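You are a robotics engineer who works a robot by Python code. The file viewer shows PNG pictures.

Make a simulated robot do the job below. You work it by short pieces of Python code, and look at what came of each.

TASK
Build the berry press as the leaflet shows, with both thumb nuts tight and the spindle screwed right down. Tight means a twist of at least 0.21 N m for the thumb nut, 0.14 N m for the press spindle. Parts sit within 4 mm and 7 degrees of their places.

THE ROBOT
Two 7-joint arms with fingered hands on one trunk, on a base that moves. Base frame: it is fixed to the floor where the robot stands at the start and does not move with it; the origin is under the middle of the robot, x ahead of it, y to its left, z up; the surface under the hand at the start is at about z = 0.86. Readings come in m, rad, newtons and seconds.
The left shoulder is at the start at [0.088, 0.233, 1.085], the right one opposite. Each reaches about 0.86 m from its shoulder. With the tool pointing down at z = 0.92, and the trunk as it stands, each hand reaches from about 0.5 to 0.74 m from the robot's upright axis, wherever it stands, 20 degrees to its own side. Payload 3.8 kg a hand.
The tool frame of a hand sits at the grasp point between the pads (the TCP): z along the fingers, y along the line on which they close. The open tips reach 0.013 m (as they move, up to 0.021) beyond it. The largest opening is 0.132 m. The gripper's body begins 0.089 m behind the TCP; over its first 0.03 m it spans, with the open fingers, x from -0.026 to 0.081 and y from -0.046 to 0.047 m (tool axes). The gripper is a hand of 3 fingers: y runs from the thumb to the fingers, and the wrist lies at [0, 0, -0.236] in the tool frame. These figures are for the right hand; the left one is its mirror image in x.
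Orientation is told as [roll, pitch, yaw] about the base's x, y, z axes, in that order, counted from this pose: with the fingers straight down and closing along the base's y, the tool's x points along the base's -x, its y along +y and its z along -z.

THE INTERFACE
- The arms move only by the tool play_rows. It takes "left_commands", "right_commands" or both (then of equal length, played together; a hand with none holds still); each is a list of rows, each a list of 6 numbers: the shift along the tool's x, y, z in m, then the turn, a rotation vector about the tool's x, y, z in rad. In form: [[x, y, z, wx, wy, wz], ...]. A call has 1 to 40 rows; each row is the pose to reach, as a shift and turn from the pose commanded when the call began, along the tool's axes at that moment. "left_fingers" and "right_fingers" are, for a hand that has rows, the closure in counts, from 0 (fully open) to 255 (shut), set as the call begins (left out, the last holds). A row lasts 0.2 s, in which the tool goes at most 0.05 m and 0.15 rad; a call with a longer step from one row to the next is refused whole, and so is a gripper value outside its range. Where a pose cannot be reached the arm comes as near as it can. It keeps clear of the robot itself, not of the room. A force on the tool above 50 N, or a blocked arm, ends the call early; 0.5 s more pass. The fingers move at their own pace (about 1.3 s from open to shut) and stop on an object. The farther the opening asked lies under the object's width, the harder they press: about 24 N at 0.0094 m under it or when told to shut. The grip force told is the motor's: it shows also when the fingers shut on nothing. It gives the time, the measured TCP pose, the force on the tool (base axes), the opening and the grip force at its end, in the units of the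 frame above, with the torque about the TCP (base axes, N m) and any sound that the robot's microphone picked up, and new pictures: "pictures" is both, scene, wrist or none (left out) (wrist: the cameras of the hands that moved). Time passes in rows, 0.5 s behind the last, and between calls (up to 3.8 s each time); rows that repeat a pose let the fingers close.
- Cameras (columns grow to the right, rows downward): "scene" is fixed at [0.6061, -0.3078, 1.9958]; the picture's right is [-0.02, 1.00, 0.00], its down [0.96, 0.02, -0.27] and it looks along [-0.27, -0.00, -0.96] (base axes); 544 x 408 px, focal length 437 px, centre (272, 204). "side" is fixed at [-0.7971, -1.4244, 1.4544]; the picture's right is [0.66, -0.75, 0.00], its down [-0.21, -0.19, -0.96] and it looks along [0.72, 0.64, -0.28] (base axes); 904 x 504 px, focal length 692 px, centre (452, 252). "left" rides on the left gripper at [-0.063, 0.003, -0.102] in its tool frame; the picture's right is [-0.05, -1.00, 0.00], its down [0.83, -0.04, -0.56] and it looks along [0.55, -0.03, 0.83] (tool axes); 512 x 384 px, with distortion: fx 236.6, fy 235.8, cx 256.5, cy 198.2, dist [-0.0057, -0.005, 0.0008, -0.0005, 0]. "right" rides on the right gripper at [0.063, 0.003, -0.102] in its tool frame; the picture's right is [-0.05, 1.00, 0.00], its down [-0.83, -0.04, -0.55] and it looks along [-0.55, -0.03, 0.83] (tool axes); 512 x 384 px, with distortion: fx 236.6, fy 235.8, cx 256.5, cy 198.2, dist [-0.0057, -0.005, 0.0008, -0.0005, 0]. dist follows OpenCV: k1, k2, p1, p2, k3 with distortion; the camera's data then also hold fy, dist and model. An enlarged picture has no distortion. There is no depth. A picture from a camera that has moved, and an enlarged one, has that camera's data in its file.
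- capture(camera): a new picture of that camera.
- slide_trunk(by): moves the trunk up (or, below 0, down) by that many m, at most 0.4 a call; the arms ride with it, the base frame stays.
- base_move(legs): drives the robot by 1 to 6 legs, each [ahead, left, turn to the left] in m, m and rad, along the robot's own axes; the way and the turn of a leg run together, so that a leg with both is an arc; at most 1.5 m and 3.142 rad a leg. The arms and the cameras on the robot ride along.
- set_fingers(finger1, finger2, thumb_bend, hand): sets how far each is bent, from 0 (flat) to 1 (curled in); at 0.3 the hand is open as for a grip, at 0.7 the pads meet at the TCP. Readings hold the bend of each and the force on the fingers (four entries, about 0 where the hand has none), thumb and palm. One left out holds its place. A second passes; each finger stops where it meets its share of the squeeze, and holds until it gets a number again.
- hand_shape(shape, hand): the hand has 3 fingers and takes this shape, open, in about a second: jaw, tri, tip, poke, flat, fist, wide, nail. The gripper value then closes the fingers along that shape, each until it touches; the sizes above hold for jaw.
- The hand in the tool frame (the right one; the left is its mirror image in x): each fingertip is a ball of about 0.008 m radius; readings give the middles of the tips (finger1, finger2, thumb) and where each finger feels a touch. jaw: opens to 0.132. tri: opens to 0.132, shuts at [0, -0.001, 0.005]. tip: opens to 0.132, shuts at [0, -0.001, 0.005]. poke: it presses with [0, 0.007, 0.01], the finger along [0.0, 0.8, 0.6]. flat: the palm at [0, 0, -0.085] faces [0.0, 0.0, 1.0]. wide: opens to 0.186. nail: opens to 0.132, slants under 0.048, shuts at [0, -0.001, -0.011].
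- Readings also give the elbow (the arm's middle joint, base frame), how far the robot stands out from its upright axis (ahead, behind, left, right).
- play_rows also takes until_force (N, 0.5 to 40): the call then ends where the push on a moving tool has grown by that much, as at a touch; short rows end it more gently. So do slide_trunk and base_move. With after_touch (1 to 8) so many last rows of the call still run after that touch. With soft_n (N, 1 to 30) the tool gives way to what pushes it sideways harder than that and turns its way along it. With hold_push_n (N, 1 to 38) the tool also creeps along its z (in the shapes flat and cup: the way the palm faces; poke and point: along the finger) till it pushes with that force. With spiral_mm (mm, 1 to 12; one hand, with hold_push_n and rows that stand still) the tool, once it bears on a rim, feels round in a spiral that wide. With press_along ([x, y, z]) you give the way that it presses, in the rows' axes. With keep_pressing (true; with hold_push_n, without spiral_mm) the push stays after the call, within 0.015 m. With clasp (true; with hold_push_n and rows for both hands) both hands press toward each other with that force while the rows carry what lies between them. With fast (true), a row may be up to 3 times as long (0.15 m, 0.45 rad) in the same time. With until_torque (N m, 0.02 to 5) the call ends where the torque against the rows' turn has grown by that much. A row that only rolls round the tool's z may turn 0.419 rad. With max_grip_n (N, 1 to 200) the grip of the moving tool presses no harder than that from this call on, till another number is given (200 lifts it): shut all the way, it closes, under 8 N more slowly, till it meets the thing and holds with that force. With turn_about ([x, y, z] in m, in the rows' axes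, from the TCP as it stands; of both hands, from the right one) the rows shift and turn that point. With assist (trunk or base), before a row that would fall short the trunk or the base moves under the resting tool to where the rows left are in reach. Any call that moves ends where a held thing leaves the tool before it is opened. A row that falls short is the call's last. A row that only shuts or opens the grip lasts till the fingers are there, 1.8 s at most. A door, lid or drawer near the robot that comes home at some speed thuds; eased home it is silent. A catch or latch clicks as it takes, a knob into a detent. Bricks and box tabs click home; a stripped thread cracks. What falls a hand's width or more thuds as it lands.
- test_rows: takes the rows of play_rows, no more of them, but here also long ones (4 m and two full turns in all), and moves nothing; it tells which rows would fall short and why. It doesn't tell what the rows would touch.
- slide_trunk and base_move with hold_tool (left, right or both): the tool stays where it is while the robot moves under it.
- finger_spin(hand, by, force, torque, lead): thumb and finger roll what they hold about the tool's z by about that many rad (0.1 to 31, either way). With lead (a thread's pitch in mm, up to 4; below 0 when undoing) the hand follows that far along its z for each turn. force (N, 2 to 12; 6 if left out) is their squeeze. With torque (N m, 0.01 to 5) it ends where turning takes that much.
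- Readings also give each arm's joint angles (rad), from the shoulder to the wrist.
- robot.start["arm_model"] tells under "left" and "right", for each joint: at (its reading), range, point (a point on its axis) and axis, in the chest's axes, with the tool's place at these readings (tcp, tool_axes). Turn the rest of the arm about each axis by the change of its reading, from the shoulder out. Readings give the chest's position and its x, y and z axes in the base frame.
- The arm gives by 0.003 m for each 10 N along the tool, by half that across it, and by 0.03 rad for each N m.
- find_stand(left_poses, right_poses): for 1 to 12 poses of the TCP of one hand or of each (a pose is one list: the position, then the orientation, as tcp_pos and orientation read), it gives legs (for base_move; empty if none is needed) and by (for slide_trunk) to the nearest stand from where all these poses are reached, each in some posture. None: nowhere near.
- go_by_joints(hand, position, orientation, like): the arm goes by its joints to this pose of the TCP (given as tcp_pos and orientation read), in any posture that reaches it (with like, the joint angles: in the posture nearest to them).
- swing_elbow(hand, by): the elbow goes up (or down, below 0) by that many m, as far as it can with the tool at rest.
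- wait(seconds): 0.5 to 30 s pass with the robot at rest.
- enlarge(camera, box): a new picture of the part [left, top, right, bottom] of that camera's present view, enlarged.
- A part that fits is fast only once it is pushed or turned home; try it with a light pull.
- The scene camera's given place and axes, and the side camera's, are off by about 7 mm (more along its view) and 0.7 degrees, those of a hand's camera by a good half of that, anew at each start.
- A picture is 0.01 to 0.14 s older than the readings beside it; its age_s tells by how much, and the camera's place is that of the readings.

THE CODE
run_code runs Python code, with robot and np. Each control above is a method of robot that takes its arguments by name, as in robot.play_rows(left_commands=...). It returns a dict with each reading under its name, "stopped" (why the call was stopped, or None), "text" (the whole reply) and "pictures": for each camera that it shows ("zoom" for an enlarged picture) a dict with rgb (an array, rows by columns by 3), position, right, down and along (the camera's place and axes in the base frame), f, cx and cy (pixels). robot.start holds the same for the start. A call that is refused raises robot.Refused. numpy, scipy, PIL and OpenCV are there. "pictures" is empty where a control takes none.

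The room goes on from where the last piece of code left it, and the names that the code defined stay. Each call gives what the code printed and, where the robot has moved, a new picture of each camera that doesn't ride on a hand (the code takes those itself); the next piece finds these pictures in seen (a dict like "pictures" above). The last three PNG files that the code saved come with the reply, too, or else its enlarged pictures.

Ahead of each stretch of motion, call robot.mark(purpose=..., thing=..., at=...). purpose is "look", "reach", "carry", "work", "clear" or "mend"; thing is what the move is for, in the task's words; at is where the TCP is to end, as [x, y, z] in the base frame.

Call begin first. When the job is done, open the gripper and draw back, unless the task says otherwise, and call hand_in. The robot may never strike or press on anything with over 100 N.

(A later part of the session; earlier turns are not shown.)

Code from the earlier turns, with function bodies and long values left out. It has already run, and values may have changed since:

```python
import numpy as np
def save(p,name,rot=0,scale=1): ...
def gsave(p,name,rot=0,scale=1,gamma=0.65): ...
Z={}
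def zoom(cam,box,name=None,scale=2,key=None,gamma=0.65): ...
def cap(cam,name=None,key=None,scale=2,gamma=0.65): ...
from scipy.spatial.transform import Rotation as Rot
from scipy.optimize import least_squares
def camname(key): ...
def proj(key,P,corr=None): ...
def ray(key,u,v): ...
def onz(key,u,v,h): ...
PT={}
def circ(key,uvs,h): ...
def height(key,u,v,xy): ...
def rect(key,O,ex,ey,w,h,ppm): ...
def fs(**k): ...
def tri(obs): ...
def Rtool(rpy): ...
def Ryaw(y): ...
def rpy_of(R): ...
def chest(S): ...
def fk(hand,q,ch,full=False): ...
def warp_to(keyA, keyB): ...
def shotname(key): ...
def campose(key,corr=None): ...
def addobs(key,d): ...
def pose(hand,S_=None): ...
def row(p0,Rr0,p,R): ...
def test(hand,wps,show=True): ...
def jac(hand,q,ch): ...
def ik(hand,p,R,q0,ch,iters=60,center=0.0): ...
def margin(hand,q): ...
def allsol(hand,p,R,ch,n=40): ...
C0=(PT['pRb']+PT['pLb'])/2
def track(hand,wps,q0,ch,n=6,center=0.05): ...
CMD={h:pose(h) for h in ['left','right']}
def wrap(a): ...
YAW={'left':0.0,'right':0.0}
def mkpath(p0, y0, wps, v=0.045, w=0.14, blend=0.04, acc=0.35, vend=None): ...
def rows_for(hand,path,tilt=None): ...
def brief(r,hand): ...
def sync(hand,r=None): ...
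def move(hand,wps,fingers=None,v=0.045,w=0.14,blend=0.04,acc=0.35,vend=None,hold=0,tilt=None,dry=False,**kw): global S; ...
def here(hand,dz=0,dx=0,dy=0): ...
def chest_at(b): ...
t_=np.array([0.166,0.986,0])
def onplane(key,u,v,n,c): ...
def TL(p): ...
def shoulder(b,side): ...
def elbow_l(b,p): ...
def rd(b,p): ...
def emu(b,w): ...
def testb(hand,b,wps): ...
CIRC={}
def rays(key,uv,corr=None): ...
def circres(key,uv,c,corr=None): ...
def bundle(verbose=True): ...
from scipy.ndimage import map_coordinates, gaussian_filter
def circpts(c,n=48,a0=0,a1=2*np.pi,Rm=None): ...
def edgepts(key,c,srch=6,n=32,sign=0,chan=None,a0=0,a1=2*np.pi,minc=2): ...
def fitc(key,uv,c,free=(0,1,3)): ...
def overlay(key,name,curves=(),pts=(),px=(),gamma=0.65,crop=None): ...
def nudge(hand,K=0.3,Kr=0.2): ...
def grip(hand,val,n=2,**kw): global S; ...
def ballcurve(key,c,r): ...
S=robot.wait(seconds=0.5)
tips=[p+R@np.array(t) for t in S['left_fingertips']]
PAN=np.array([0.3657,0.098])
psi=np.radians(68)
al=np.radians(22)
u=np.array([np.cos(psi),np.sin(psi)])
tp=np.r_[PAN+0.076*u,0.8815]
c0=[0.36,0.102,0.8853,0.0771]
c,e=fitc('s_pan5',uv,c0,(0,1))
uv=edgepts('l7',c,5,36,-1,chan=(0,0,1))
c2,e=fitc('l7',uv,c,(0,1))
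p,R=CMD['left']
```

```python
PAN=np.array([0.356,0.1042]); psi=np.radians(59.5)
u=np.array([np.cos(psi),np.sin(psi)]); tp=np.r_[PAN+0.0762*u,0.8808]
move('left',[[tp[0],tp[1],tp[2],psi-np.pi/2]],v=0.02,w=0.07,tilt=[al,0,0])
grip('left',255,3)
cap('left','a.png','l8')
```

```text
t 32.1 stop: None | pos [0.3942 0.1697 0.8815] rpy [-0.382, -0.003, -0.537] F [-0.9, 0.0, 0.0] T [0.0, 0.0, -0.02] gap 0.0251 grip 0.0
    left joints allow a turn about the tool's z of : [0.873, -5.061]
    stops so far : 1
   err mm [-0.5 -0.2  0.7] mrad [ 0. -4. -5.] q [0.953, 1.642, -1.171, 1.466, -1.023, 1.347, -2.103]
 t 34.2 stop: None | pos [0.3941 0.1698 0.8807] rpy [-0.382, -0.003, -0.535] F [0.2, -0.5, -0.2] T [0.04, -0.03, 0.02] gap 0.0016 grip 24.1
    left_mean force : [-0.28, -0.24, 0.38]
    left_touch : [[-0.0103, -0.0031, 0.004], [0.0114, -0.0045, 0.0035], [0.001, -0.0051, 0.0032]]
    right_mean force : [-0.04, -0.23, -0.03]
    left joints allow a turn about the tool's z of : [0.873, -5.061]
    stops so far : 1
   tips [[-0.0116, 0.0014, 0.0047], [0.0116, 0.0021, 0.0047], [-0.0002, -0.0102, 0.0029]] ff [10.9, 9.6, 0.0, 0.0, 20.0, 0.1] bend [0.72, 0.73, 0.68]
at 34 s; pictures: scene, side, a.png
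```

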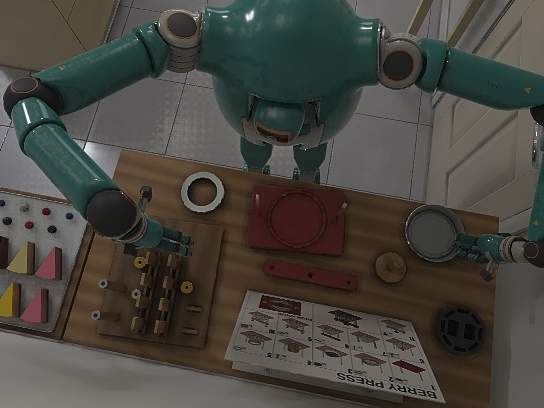

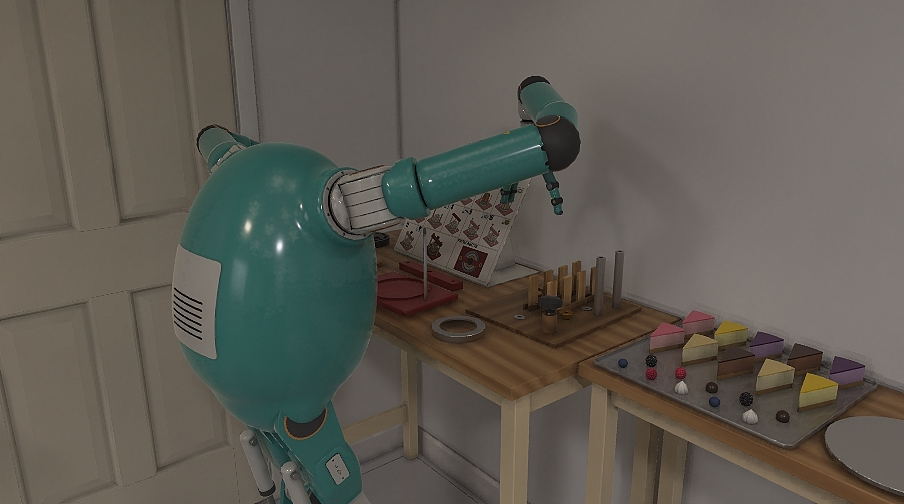

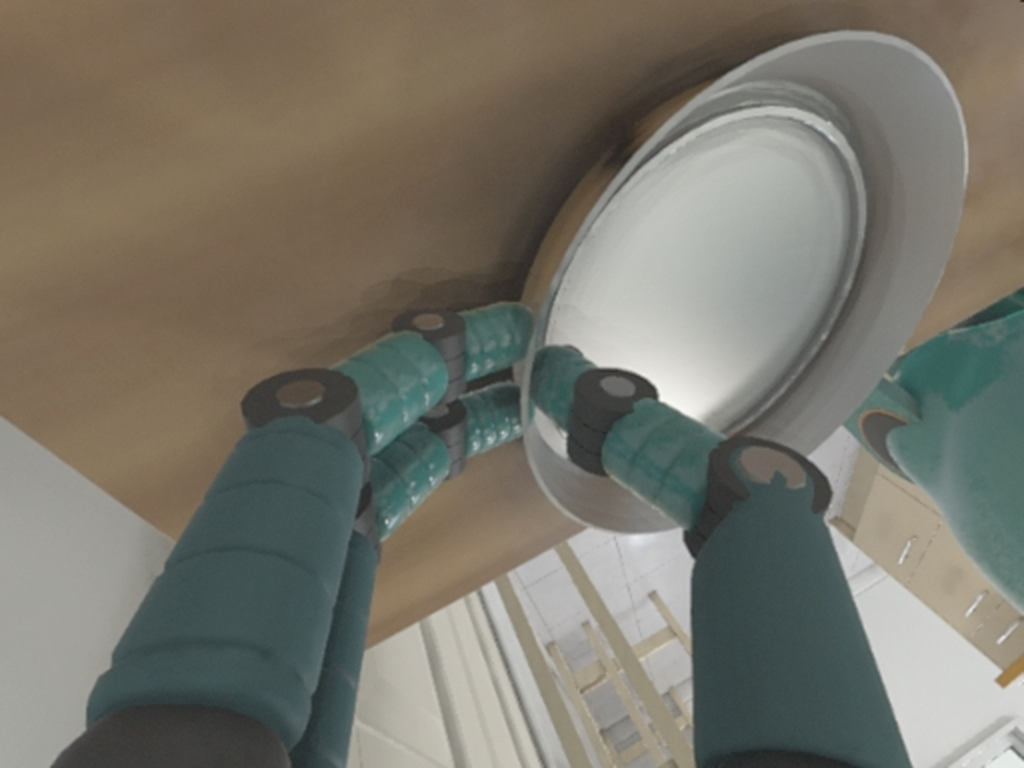

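```python
robot.mark(purpose='carry',thing='juice pan',at=[C0[0]+0.058,C0[1]+0.049,0.9])
move('left',[here('left',0.03)],v=0.015,tilt=[al,0,0],hold=2)
print(S['left_fingertips'],S['left_finger forces'])
cap('left','a.png','l9')
def fitc3(key,uv,c,nv=(0,0),fixr=True):
    # tilted circle: centre, normal (as rotvec x,y)
    p,d=rays(key,uv)
    def f(x):
        Rm=Rot.from_rotvec([x[3],x[4],0]).as_matrix(); n=Rm[:,2]; P=p+d*(((x[:3]-p)@n)/(d@n))[:,None]; v=P-x[:3]; rr=np.linalg.norm(v,axis=1); u=v/rr[:,None]
        nr=np.cross(d,np.cross(n,u)); nr/=np.linalg.norm(nr,axis=1)[:,None]
        return (rr-c[3])*np.abs((nr*u).sum(1))/0.0002
    s=least_squares(f,np.r_[c[:3],nv],loss='cauchy',x_scale=[.001]*3+[.01]*2); return s.x,f(s.x)*0.2
```

```text
t 35.5 stop: None | pos [0.3939 0.1704 0.9122] rpy [-0.379, -0.002, -0.535] F [-0.4, -0.3, -1.9] T [0.07, -0.08, 0.01] gap 0.0007 grip 24.0
    left_mean force : [0.21, 0.3, -1.85]
    left_touch : [[-0.0092, -0.0029, 0.0044], [0.0111, -0.0031, 0.0047], [0.0014, -0.0054, 0.002]]
    right_mean force : [0.03, 0.17, -0.17]
    left joints allow a turn about the tool's z of : [0.873, -5.061]
    stops so far : 1
   err mm [-0.8  0.5  1.4] mrad [ 3. -4. -3.] q [0.983, 1.686, -1.143, 1.494, -1.014, 1.401, -2.079]
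[[-0.0116, 0.0014, 0.0047], [0.0116, 0.0021, 0.0047], [-0.0002, -0.0102, 0.0029]] [10.7, 10.6, 0.0, 0.1, 20.9, 0.0]
at 36 s; pictures: scene, side, a.png
```

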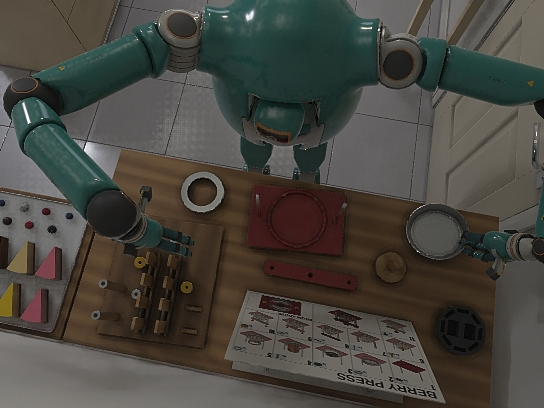

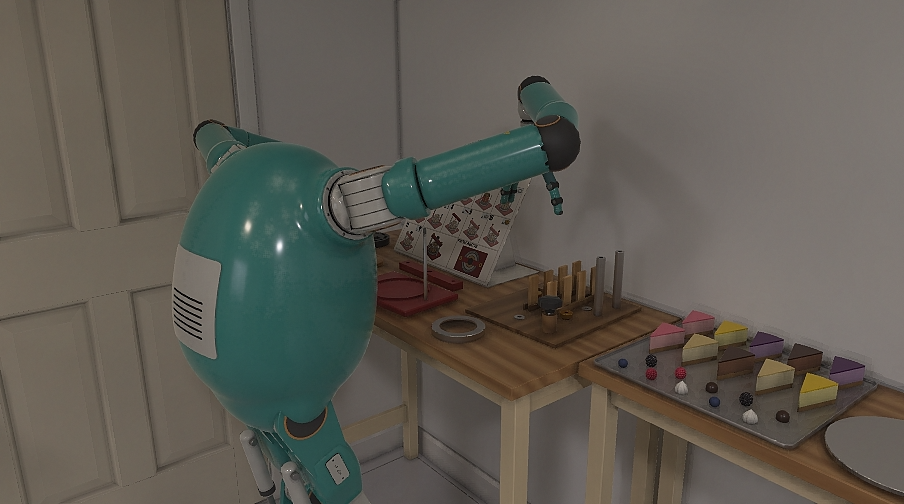

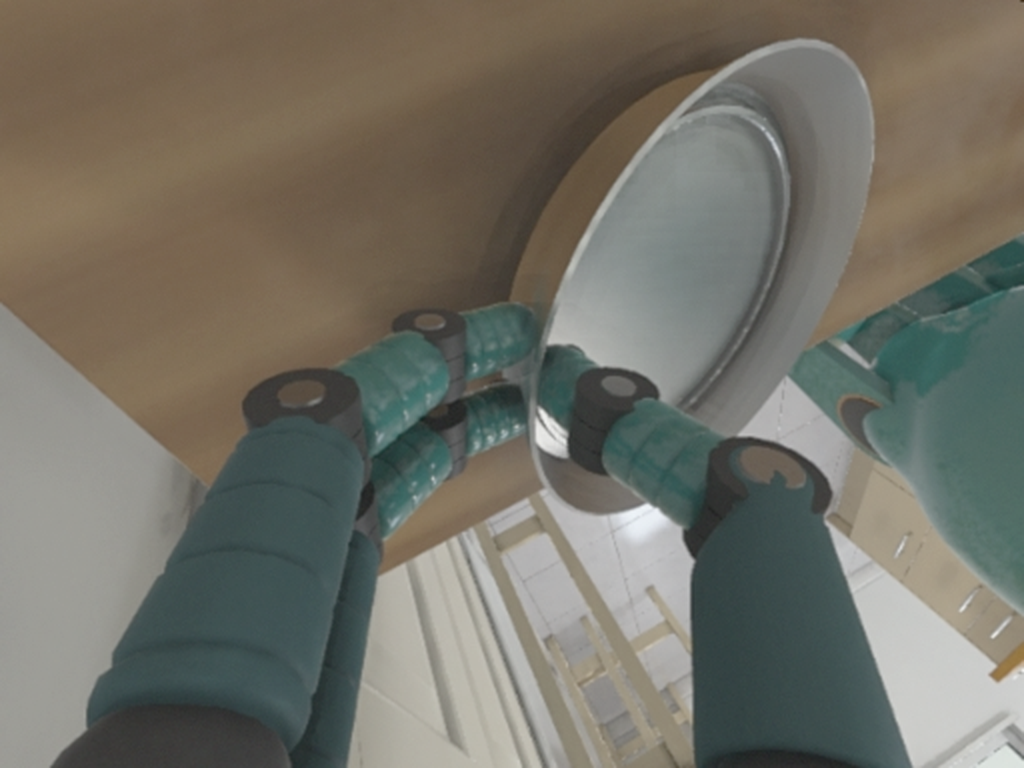

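```python
uv=np.array([(800,39),(740,57),(680,105),(610,195),(560,290),(533,370),(528,440),(550,492),(600,514),(874,150),(858,70),(855,240),(815,330),(770,400)])
x,e=fitc3('l9',uv,[0.356,0.104,0.90,0.0771],(0.15,-0.1)); print(x,np.degrees(np.hypot(x[3],x[4])),e.round(1))
Rm=Rot.from_rotvec([x[3],x[4],0]).as_matrix()
bot=circpts([*(x[:3]-Rm[:,2]*0.026),0.0705],Rm=Rm); print('lowest',bot[:,2].min())
overlay('l9','a.png',[circpts([*x[:3],0.0771],Rm=Rm),bot],px=uv)
print(Ryaw(YAW['left']).T@np.array([x[3],x[4],0]))
```

```text
[ 0.3542  0.1057  0.9008  0.1888 -0.1251] 12.976003598690019 [-0.   0.3  0.  -0.3 -0.1  0.7  1.1  0.  -1.1  0.2 -0.1 -0.  -0.1  0.2]
lowest 0.8596530903480379
[-0.2262 -0.012   0.    ]
at 36 s; pictures: a.png
```

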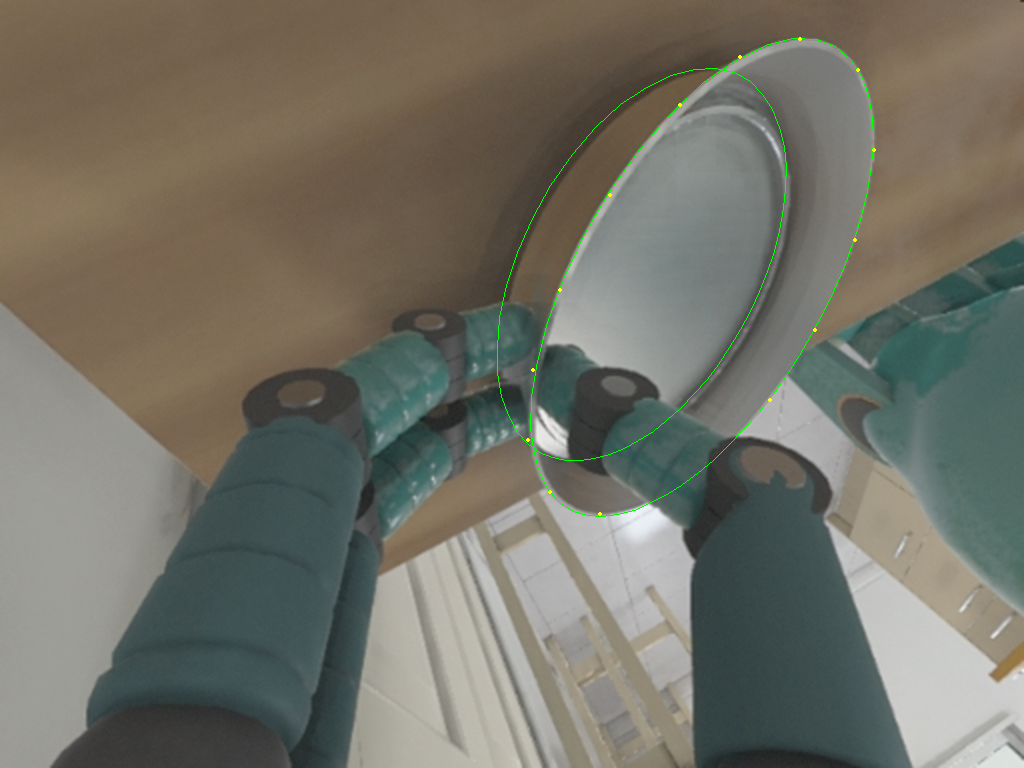

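```python
p,R=pose('left')
rim=(circpts([*x[:3],0.0765],720,Rm=Rm)-p)@R; i=np.linalg.norm(rim-[0,-0.005,0],axis=1).argmin(); print('rim in tool',rim[i])
botl=(circpts([*(x[:3]-Rm[:,2]*0.026),0.0700],720,Rm=Rm)-p)@R; print('bottom in tool',botl[i])
w=(botl[i]-rim[i]); w/=np.linalg.norm(w); print('wall dir',w,np.degrees(np.arctan2(w[1],w[2])))
for t in S['left_fingertips']: v=np.array(t)-rim[i]; print('below rim',v@w,'off wall',np.linalg.norm((v-(v@w)*w)[1:]))
S=robot.wait(seconds=1.0); print(S['text'][:900])
```

```text
rim in tool [ 0.0001 -0.0034 -0.0048]
bottom in tool [-0.      0.006   0.0202]
wall dir [-0.0057  0.3525  0.9358] 20.639935671773795
below rim 0.010687856870623335 off wall 0.0011363955047455267
below rim 0.010803104852976355 off wall 0.0017907225072011292
below rim 0.004849940459478421 off wall 0.009086491005782559
time: 36.5
left_tcp_pos: [0.3938, 0.1705, 0.9121]
left_orientation: [-0.379, -0.002, -0.535]
left_force: [-0.2, 0.1, -2.0]
left_mean force: [0.16, 0.26, -2.24]
left_ft_torque: [0.07, -0.08, 0.03]
left_finger_gap: 0.0007
left_gripper_force: 24.0
left_shape: wide
left_bend: [0.72, 0.73, 0.68]
left_finger forces: [10.7, 10.6, 0.0, 0.0, 20.8, 0.1]
left_fingertips: [[-0.0116, 0.0014, 0.0047], [0.0116, 0.0021, 0.0047], [-0.0002, -0.0102, 0.0029]]
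left_touch: [[-0.0103, -0.0024, 0.0052], [0.012, -0.003, 0.0052], [0.0013, -0.006, 0.0022]]
left_joint angles: [0.983, 1.684, -1.143, 1.492, -1.014, 1.401, -2.079]
left_elbow: [0.1563, 0.2506, 1.2237]
right_tcp_pos: [0.44, -0.5634, 1.1199]
right_orientation: [0.003, -0.001, -0.119]
right_force: [0.7, -1.0, 0.4]
right_mean force: [-0.26, 0.04, -0.22]
right_ft_torque: [0.06, -0.01, 0.0]
right_finger_gap: 0.1318
right_gripper_force: 0.0
right_shape: jaw
at 37 s; pictures: scene, side
```

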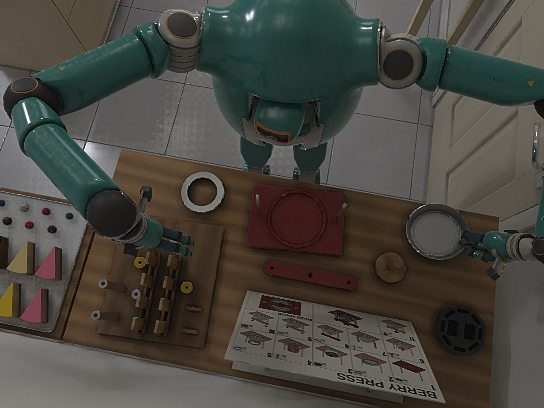

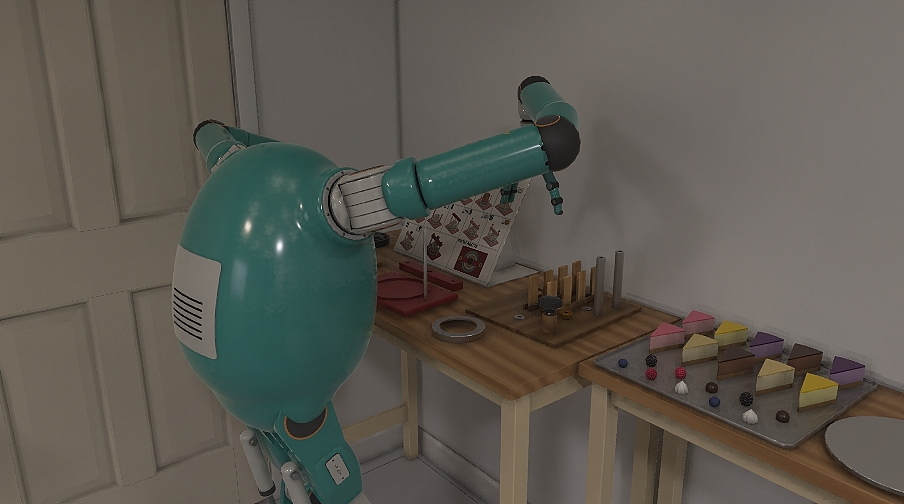

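```python
nudge('left',0.3)
robot.mark(purpose='mend',thing='juice pan',at=[tp[0],tp[1],0.875])
move('left',[[tp[0],tp[1],0.8812,YAW['left']]],v=0.015,tilt=[al,0,0])
grip('left',240,2)
tp2=np.r_[tp[:2]-0.003*u,0.8755]
move('left',[[*tp2,YAW['left']]],v=0.005,tilt=[al,0,0])
grip('left',255,3)
cap('left','a.png','l10')
```

```text
t 37.7 stop: None | pos [0.3939 0.1706 0.8805] rpy [-0.384, 0.006, -0.534] F [-0.1, -0.6, -1.8] T [0.03, 0.02, 0.06] gap 0.0006 grip 23.9
    left_touch : [[-0.0102, -0.0028, 0.004], [0.0118, -0.0029, 0.0037], [0.0006, -0.0059, 0.0034]]
    left joints allow a turn about the tool's z of : [0.873, -5.061]
    stops so far : 1
   err mm [-0.8  0.7 -0.7] mrad [ 3.  5. -2.] q [0.946, 1.634, -1.157, 1.457, -1.031, 1.361, -2.096]
 t 39.3 stop: None | pos [0.3939 0.1707 0.8804] rpy [-0.384, 0.006, -0.534] F [-0.4, -1.1, 0.3] T [0.0, 0.0, 0.0] gap 0.0102 grip 0.0
    left_mean force : [0.03, 0.21, -0.3]
    right_mean force : [-0.1, 0.21, 0.21]
    left joints allow a turn about the tool's z of : [0.873, -5.061]
    stops so far : 1
   tips [[-0.0119, 0.0129, 0.0048], [0.0115, 0.0133, 0.006], [0.0004, -0.0151, 0.0044]] ff [0.0, 0.0, 0.0, 0.1, 0.0, 0.1] bend [0.67, 0.67, 0.67]
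 t 40.3 stop: None | pos [0.3943 0.1684 0.8765] rpy [-0.382, 0.003, -0.534] F [0.3, 1.9, 3.7] T [0.04, -0.01, 0.04] gap 0.0101 grip 0.1
    left_touch : [[-0.0127, 0.011, 0.0135], [0.0101, 0.0109, 0.0137], None]
    left joints allow a turn about the tool's z of : [0.873, -5.061]
    stops so far : 1
   err mm [1.1 1.1 1. ] mrad [ 3.  2. -2.] q [0.939, 1.63, -1.159, 1.466, -1.037, 1.349, -2.089]
 t 41.6 stop: None | pos [0.3946 0.166  0.8737] rpy [-0.384, 0.002, -0.534] F [0.4, -0.9, -0.1] T [0.04, -0.05, -0.02] gap 0.0001 grip 23.7
    left_mean force : [-0.15, -0.02, 1.24]
    left_touch : [[-0.0108, 0.0008, 0.0039], [0.0119, 0.001, 0.0051], [0.0012, -0.0011, 0.0031]]
    right_mean force : [0.17, -0.15, -0.13]
    left joints allow a turn about the tool's z of : [0.873, -5.061]
    stops so far : 1
   tips [[-0.0115, 0.0058, 0.0045], [0.0114, 0.0062, 0.0046], [-0.0001, -0.0075, 0.0037]] ff [10.2, 10.6, 0.1, 0.1, 21.3, 0.0] bend [0.71, 0.71, 0.71]
at 42 s; pictures: scene, side, a.png
```

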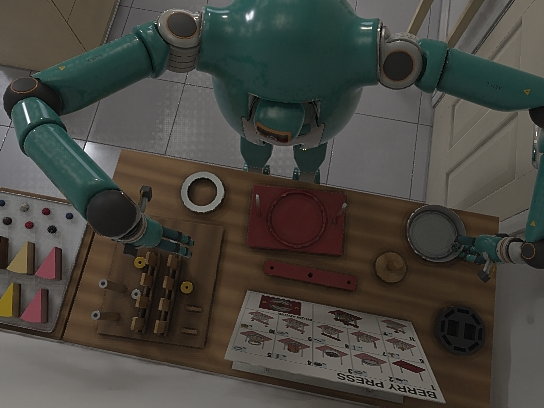

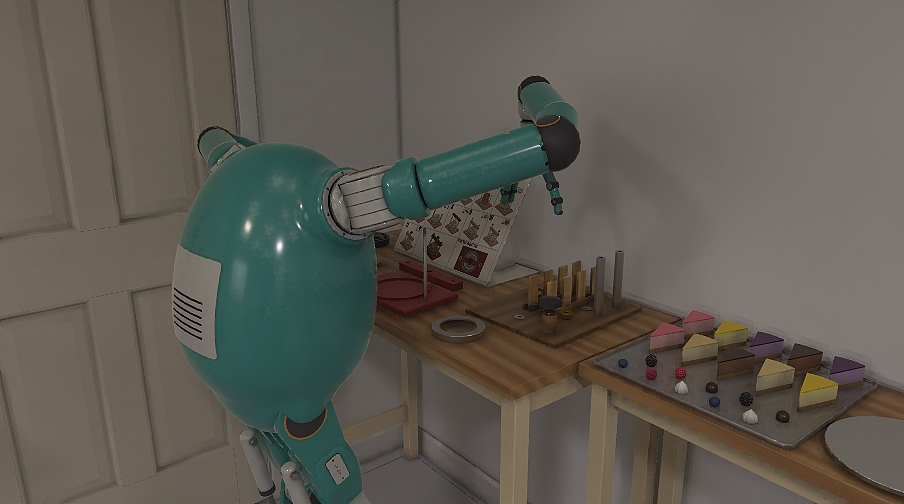

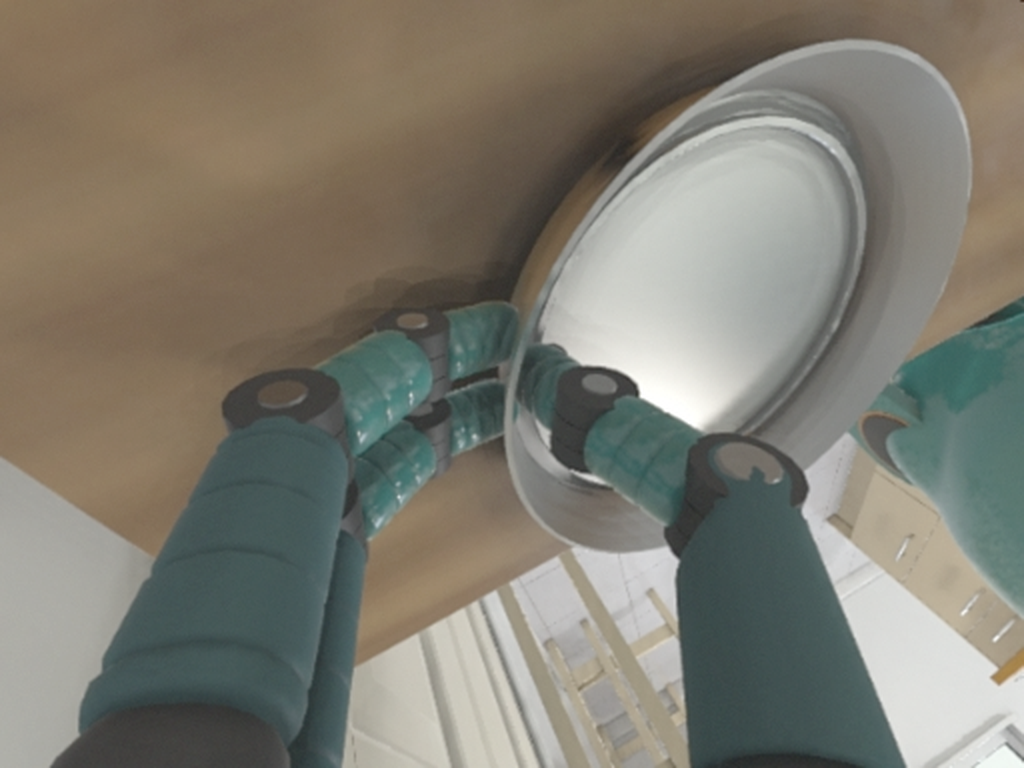

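```python
robot.mark(purpose='carry',thing='juice pan',at=[C0[0]+0.058,C0[1]+0.049,0.9])
move('left',[here('left',0.085)],v=0.015,tilt=[al,0,0],hold=2)
print(S['left_fingertips'],S['left_finger forces'])
cap('left','a.png','l11')
```

```text
t 43.7 stop: None | pos [0.3937 0.1695 0.9607] rpy [-0.38, 0.004, -0.534] F [-0.7, 0.4, -2.7] T [0.14, -0.07, -0.01] gap 0.0001 grip 24.2
    left_mean force : [-0.08, -0.07, -2.8]
    left_touch : [[-0.0098, 0.0024, 0.0083], [0.0082, 0.0029, 0.0095], [0.0005, -0.0007, 0.0029]]
    right_mean force : [-0.19, -0.29, -0.1]
    left joints allow a turn about the tool's z of : [0.873, -5.061]
    stops so far : 1
   err mm [0.5 2.2 0.2] mrad [ 5.  1. -2.] q [1.028, 1.731, -1.077, 1.515, -1.002, 1.513, -2.028]
[[-0.0115, 0.0058, 0.0045], [0.0119, 0.0062, 0.0049], [-0.0001, -0.0075, 0.0037]] [10.9, 11.7, 0.0, 0.0, 21.8, 0.1]
at 44 s; pictures: scene, side, a.png
```

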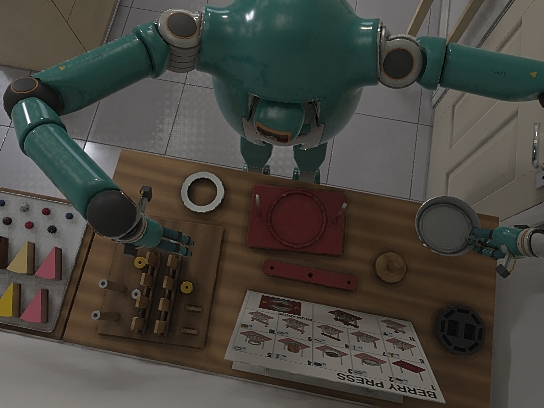

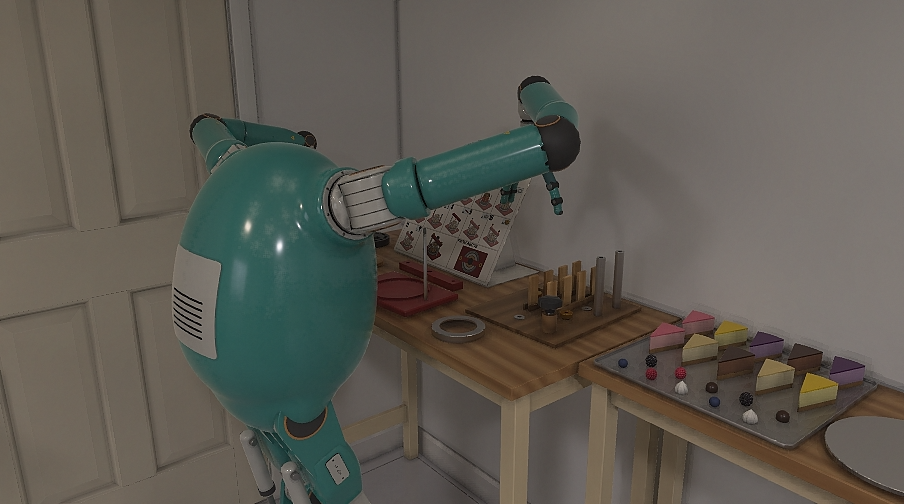

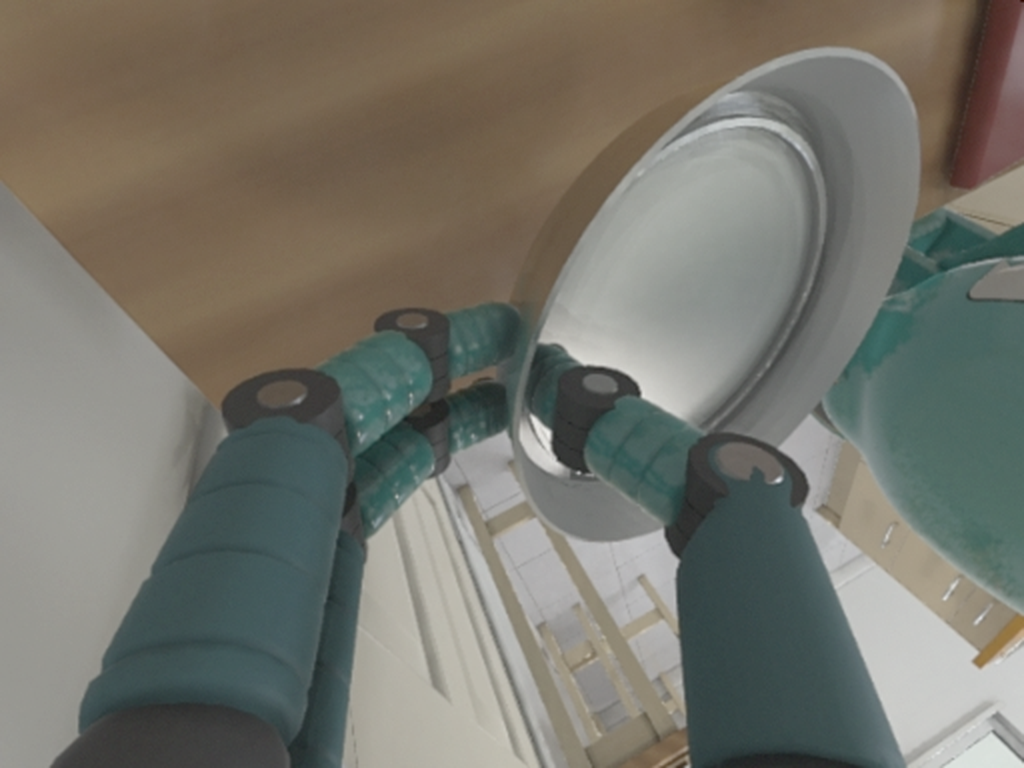

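```python
def edgepts3(key,c,Rm,srch=4,n=36,sign=-1,chan=None,minc=2):
    z=Z[key]; s=z['scale']; im=np.asarray(z['rgb']).astype(float); g=im.mean(2) if chan is None else im@np.array(chan); g=gaussian_filter(g,0.7)
    uv=proj(key,circpts(c,n,Rm=Rm))/s; c2=list(c); c2[3]+=1e-4
    t=proj(key,circpts(c,n,1e-3,2*np.pi+1e-3,Rm=Rm))/s-uv; nn=np.c_[t[:,1],-t[:,0]]; nn/=np.linalg.norm(nn,axis=1)[:,None]
    o=proj(key,circpts(c2,n,Rm=Rm))/s-uv; nn*=np.sign((nn*o).sum(1))[:,None]
    ts=np.arange(-srch,srch+.01,0.1); out=[]
    for p,d in zip(uv,nn):
        q=p+ts[:,None]*d
        if q.min()<1 or q[:,0].max()>g.shape[1]-1 or q[:,1].max()>g.shape[0]-1: continue
        v=map_coordinates(g,[q[:,1]-.5,q[:,0]-.5],order=3); dv=np.gradient(v)/0.1; sc=np.abs(dv) if sign==0 else dv*sign
        i=sc.argmax()
        if sc[i]>minc and 0<i<len(ts)-1: out.append(q[i]*s)
    return np.array(out)
uv=np.array([(830,46),(760,66),(690,112),(620,180),(560,272),(524,365),(514,440),(535,510),(600,541),(919,165),(900,80),(895,280),(840,375)])
x,e=fitc3('l11',uv,[0.356,0.104,0.96,0.0771],(0.08,-0.05)); print(x)
for it in range(2):
    Rm=Rot.from_rotvec([x[3],x[4],0]).as_matrix(); uv=edgepts3('l11',[*x[:3],0.0771],Rm,3,48,chan=(0,0,1)); x,e=fitc3('l11',uv,[*x[:3],0.0771],x[3:]); 
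print(x,np.degrees(np.hypot(x[3],x[4])),e.round(1))
Rm=Rot.from_rotvec([x[3],x[4],0]).as_matrix()
overlay('l11','a.png',[circpts([*x[:3],0.0771],Rm=Rm)],px=uv)
p,R=pose('left'); PANT=(R.T@(x[:3]-p),R.T@Rm[:,2]); print('pan rim centre, normal in tool',PANT)
zoom('scene',[400,180,520,270],'b.png',2,'s_pan6'); overlay('s_pan6','b.png',[circpts([*x[:3],0.0771],Rm=Rm)])
```

```text
[ 0.3538  0.1077  0.9627  0.0909 -0.0663]
[ 0.3542  0.1083  0.9634  0.0948 -0.0704] 6.763974540595278 [-0.1 -0.   0.  -0.   0.   0.   0.1  0.1 -0.5 -0.4  0.   0.7  1.6 -0.8  1.3  0.  -0.1  0.   0.   0.1 -0.   0.   0.2 -0.  -0.1 -0.3 -0.4  0.1  0.1  0.   0.
  0.  -0.  -0.   0. ]
pan rim centre, normal in tool (array([ 0.0029, -0.0686,  0.0245]), array([ 0.0163, -0.4771, -0.8787]))
at 44 s; pictures: a.png, b.png
```

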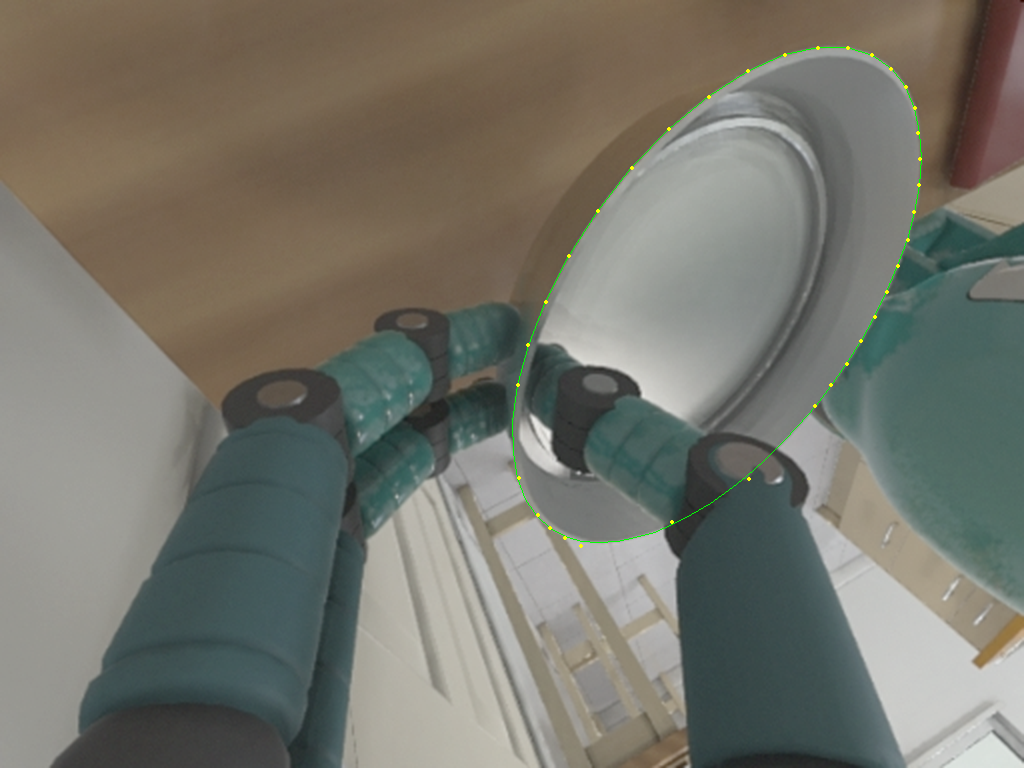

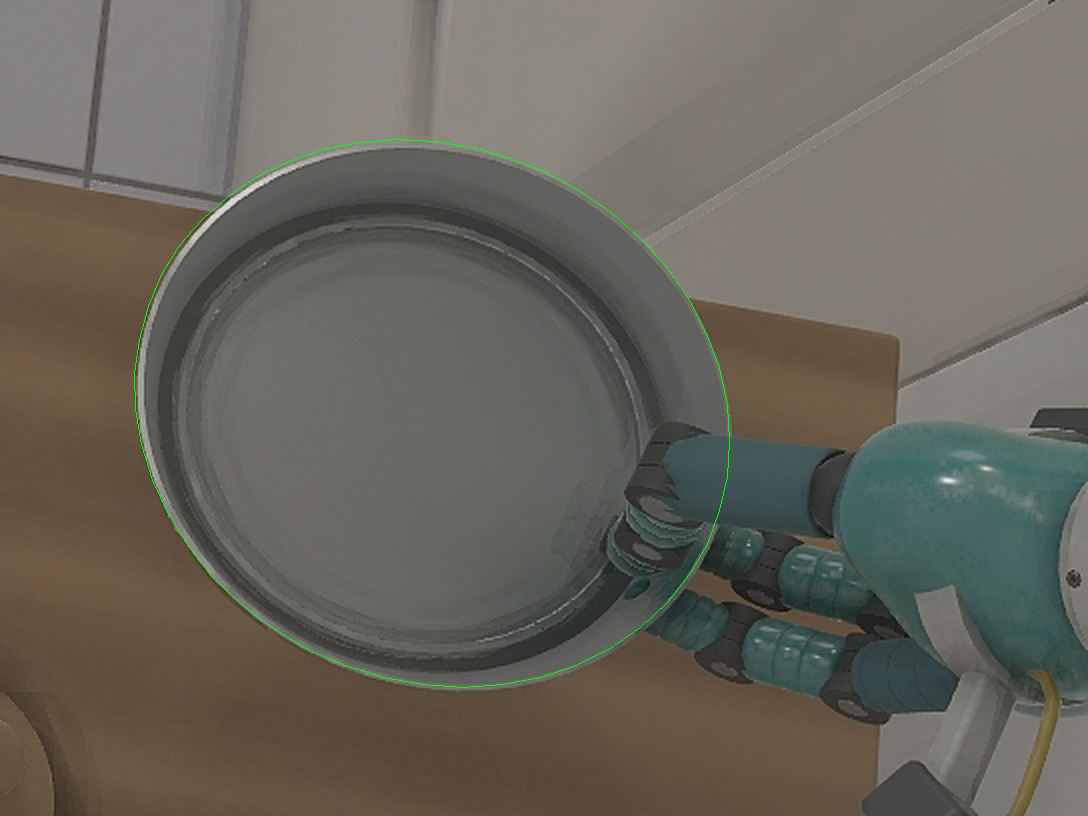

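```python
nudge('left',0.4)
C0=(np.array(CIRC['ring']['x'][:3])+(PT['pRb']+PT['pLb'])/2)/2; print(C0)
uv=edgepts('l10',[0.357,0.106,0.8853,0.0771],4,36,-1,chan=(0,0,1)); c2,e=fitc('l10',uv,[0.357,0.106,0.8853,0.0771],(0,1)); print(c2,e.round(1))
off=Rot.from_euler('z',-YAW['left']).apply(np.r_[c2[:2]-np.array([0.3946,0.166]),0]); print('flat centre from TCP, yaw frame',off)
yp=-0.87; T=np.r_[C0[:2]-Rot.from_euler('z',yp).apply(off)[:2]]; print(T)
wps=[[0.394,0.10,1.105,-0.6],[T[0],T[1],1.105,yp],[T[0],T[1],0.935,yp]]
r=move('left',wps,v=0.03,blend=[0.06,0.015],tilt=[al,0,0],dry=True)
if 'every row' in r['text']:
    robot.mark(purpose='carry',thing='juice pan',at=[T[0],T[1],0.895])
    move('left',wps,v=0.03,blend=[0.06,0.015],acc=0.25,tilt=[al,0,0])
    cap('left','a.png','l12'); zoom('scene',[235,165,375,270],'b.png',2,'s_b1')
```

```text
[ 0.3236 -0.2554  0.8798]
[0.3562 0.108  0.8853 0.0771] [-0.  -0.   0.   0.1  0.   0.1 -0.  -0.1 -0.3 -0.3  2.4 -1.  -0.6 -0.7 -0.4 -0.7 -0.7 -0.2]
flat centre from TCP, yaw frame [-0.0036 -0.0695  0.    ]
[ 0.3791 -0.2133]
23 every row is in reach
left fingertips at the last pose, as now bent (base frame): [[0.39, -0.22, 0.929], [0.374, -0.202, 0.928], [0.373, -0.219, 0.935]]
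 t 48.9 stop: None | pos [ 0.3792 -0.2127  0.9358] rpy [-0.385, -0.006, -0.868] F [-0.3, 0.0, -2.0] T [0.07, -0.16, 0.01] gap 0.0001 grip 24.1
    left_touch : [[-0.0082, 0.0024, 0.0088], [0.009, 0.0031, 0.0096], [0.0004, -0.0011, 0.0026]]
    left joints allow a turn about the tool's z of : [1.745, -5.061]
    stops so far : 1
   err mm [0.1 0.6 0.8] mrad [-5. -3.  2.] q [1.375, 0.998, -1.173, 1.881, -1.288, 1.4, -1.237]
at 49 s; pictures: scene, side, a.png, b.png
```

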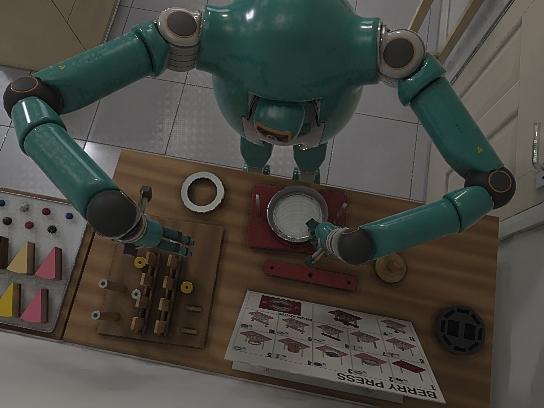

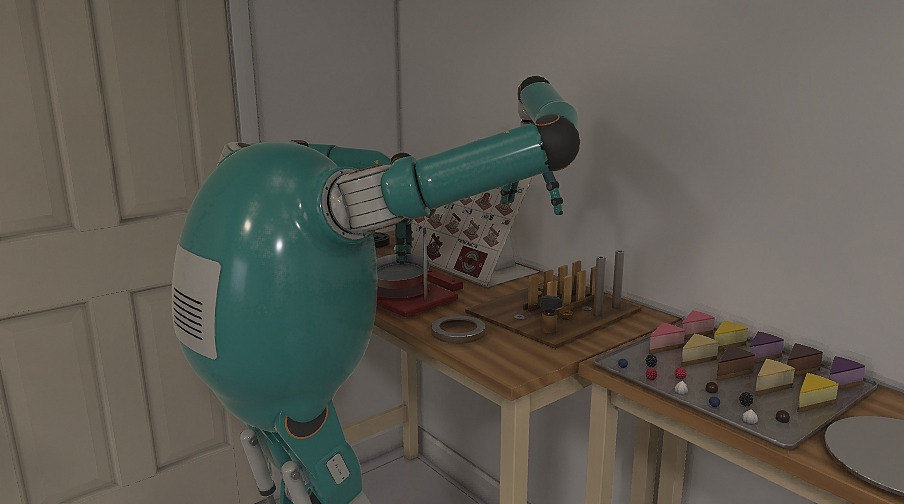

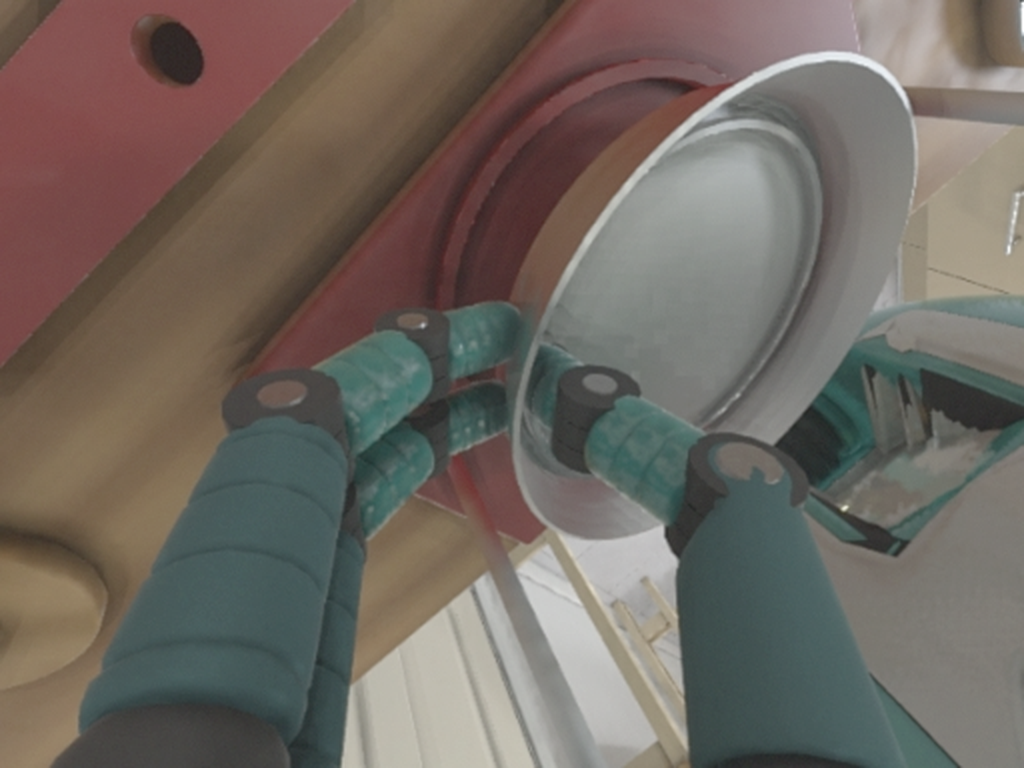

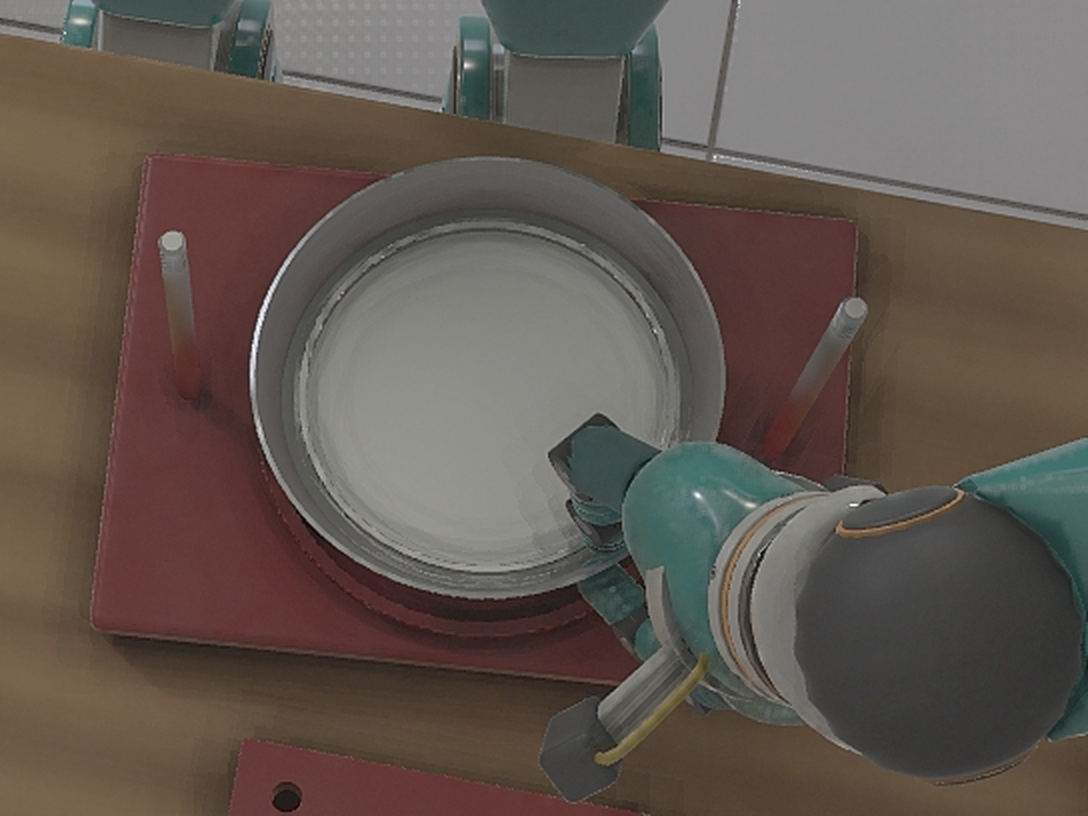

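```python
def fit_held(key,x0,r,srch=3,chan=(0,0,1)):
    x=np.array(x0)
    for it in range(3):
        Rm=Rot.from_rotvec([x[3],x[4],0]).as_matrix(); uv=edgepts3(key,[*x[:3],r],Rm,srch,48,chan=chan); x,e=fitc3(key,uv,[*x[:3],r],x[3:])
    return x,Rot.from_rotvec([x[3],x[4],0]).as_matrix(),uv,e
p,R=pose('left'); c=p+R@PANT[0]; n=R@PANT[1]
x,Rm,uv,e=fit_held('l12',[*c,-n[1],n[0]],0.0771); print('hand cam',x,np.degrees(np.hypot(*x[3:])),'bottom centre',x[:3]-Rm[:,2]*0.026)
ruv=edgepts('l12',CIRC['ring']['x'],4,40,-1,chan=(1,0,0),a0=-2.0,a1=0.5); rc,e=fitc('l12',ruv,CIRC['ring']['x'],(0,1)); print(rc,e.round(1))
overlay('l12','a.png',[circpts([*x[:3],0.0771],Rm=Rm),circpts(CIRC['ring']['x']),circpts([*CIRC['ring']['x'][:3],0.0715])],[PT['bhC']],px=ruv)
xs,Rms,uv,e=fit_held('s_b1',x,0.0771,4); print('scene',xs)
overlay('s_b1','b.png',[circpts([*x[:3],0.0771],Rm=Rm),circpts(CIRC['ring']['x'])],[PT['pRt'],PT['pLt']])
zoom('side',[370,235,470,315],'c.png',1.5,'d_b1');overlay('d_b1','c.png',[circpts([*x[:3],0.0771],Rm=Rm),circpts([*(x[:3]-Rm[:,2]*0.026),0.0705],Rm=Rm),circpts(CIRC['ring']['x'])])
```

```text
hand cam [ 0.3221 -0.2565  0.9379  0.0628 -0.1041] 6.964572571466178 bottom centre [ 0.3248 -0.2549  0.9121]
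[ 0.3222 -0.2554  0.8817  0.0771] [ 2.4  1.6  0.1 -0.5  2.4 -1.5 -1.5  1.3  0.6 -0.1 -0.1  0.3 -0.3  0.  -0.1  0.1 -0.2 -0.   0.1  0.1 -0.1  0.2  0.2 -0.1 -0.1 -0.2  0.4  0.1  0.2  0.   0.
 -0.1 -0.  -0.1  0.1]
scene [ 0.3229 -0.2566  0.9383  0.0534 -0.1227]
at 49 s; pictures: a.png, b.png, c.png
```

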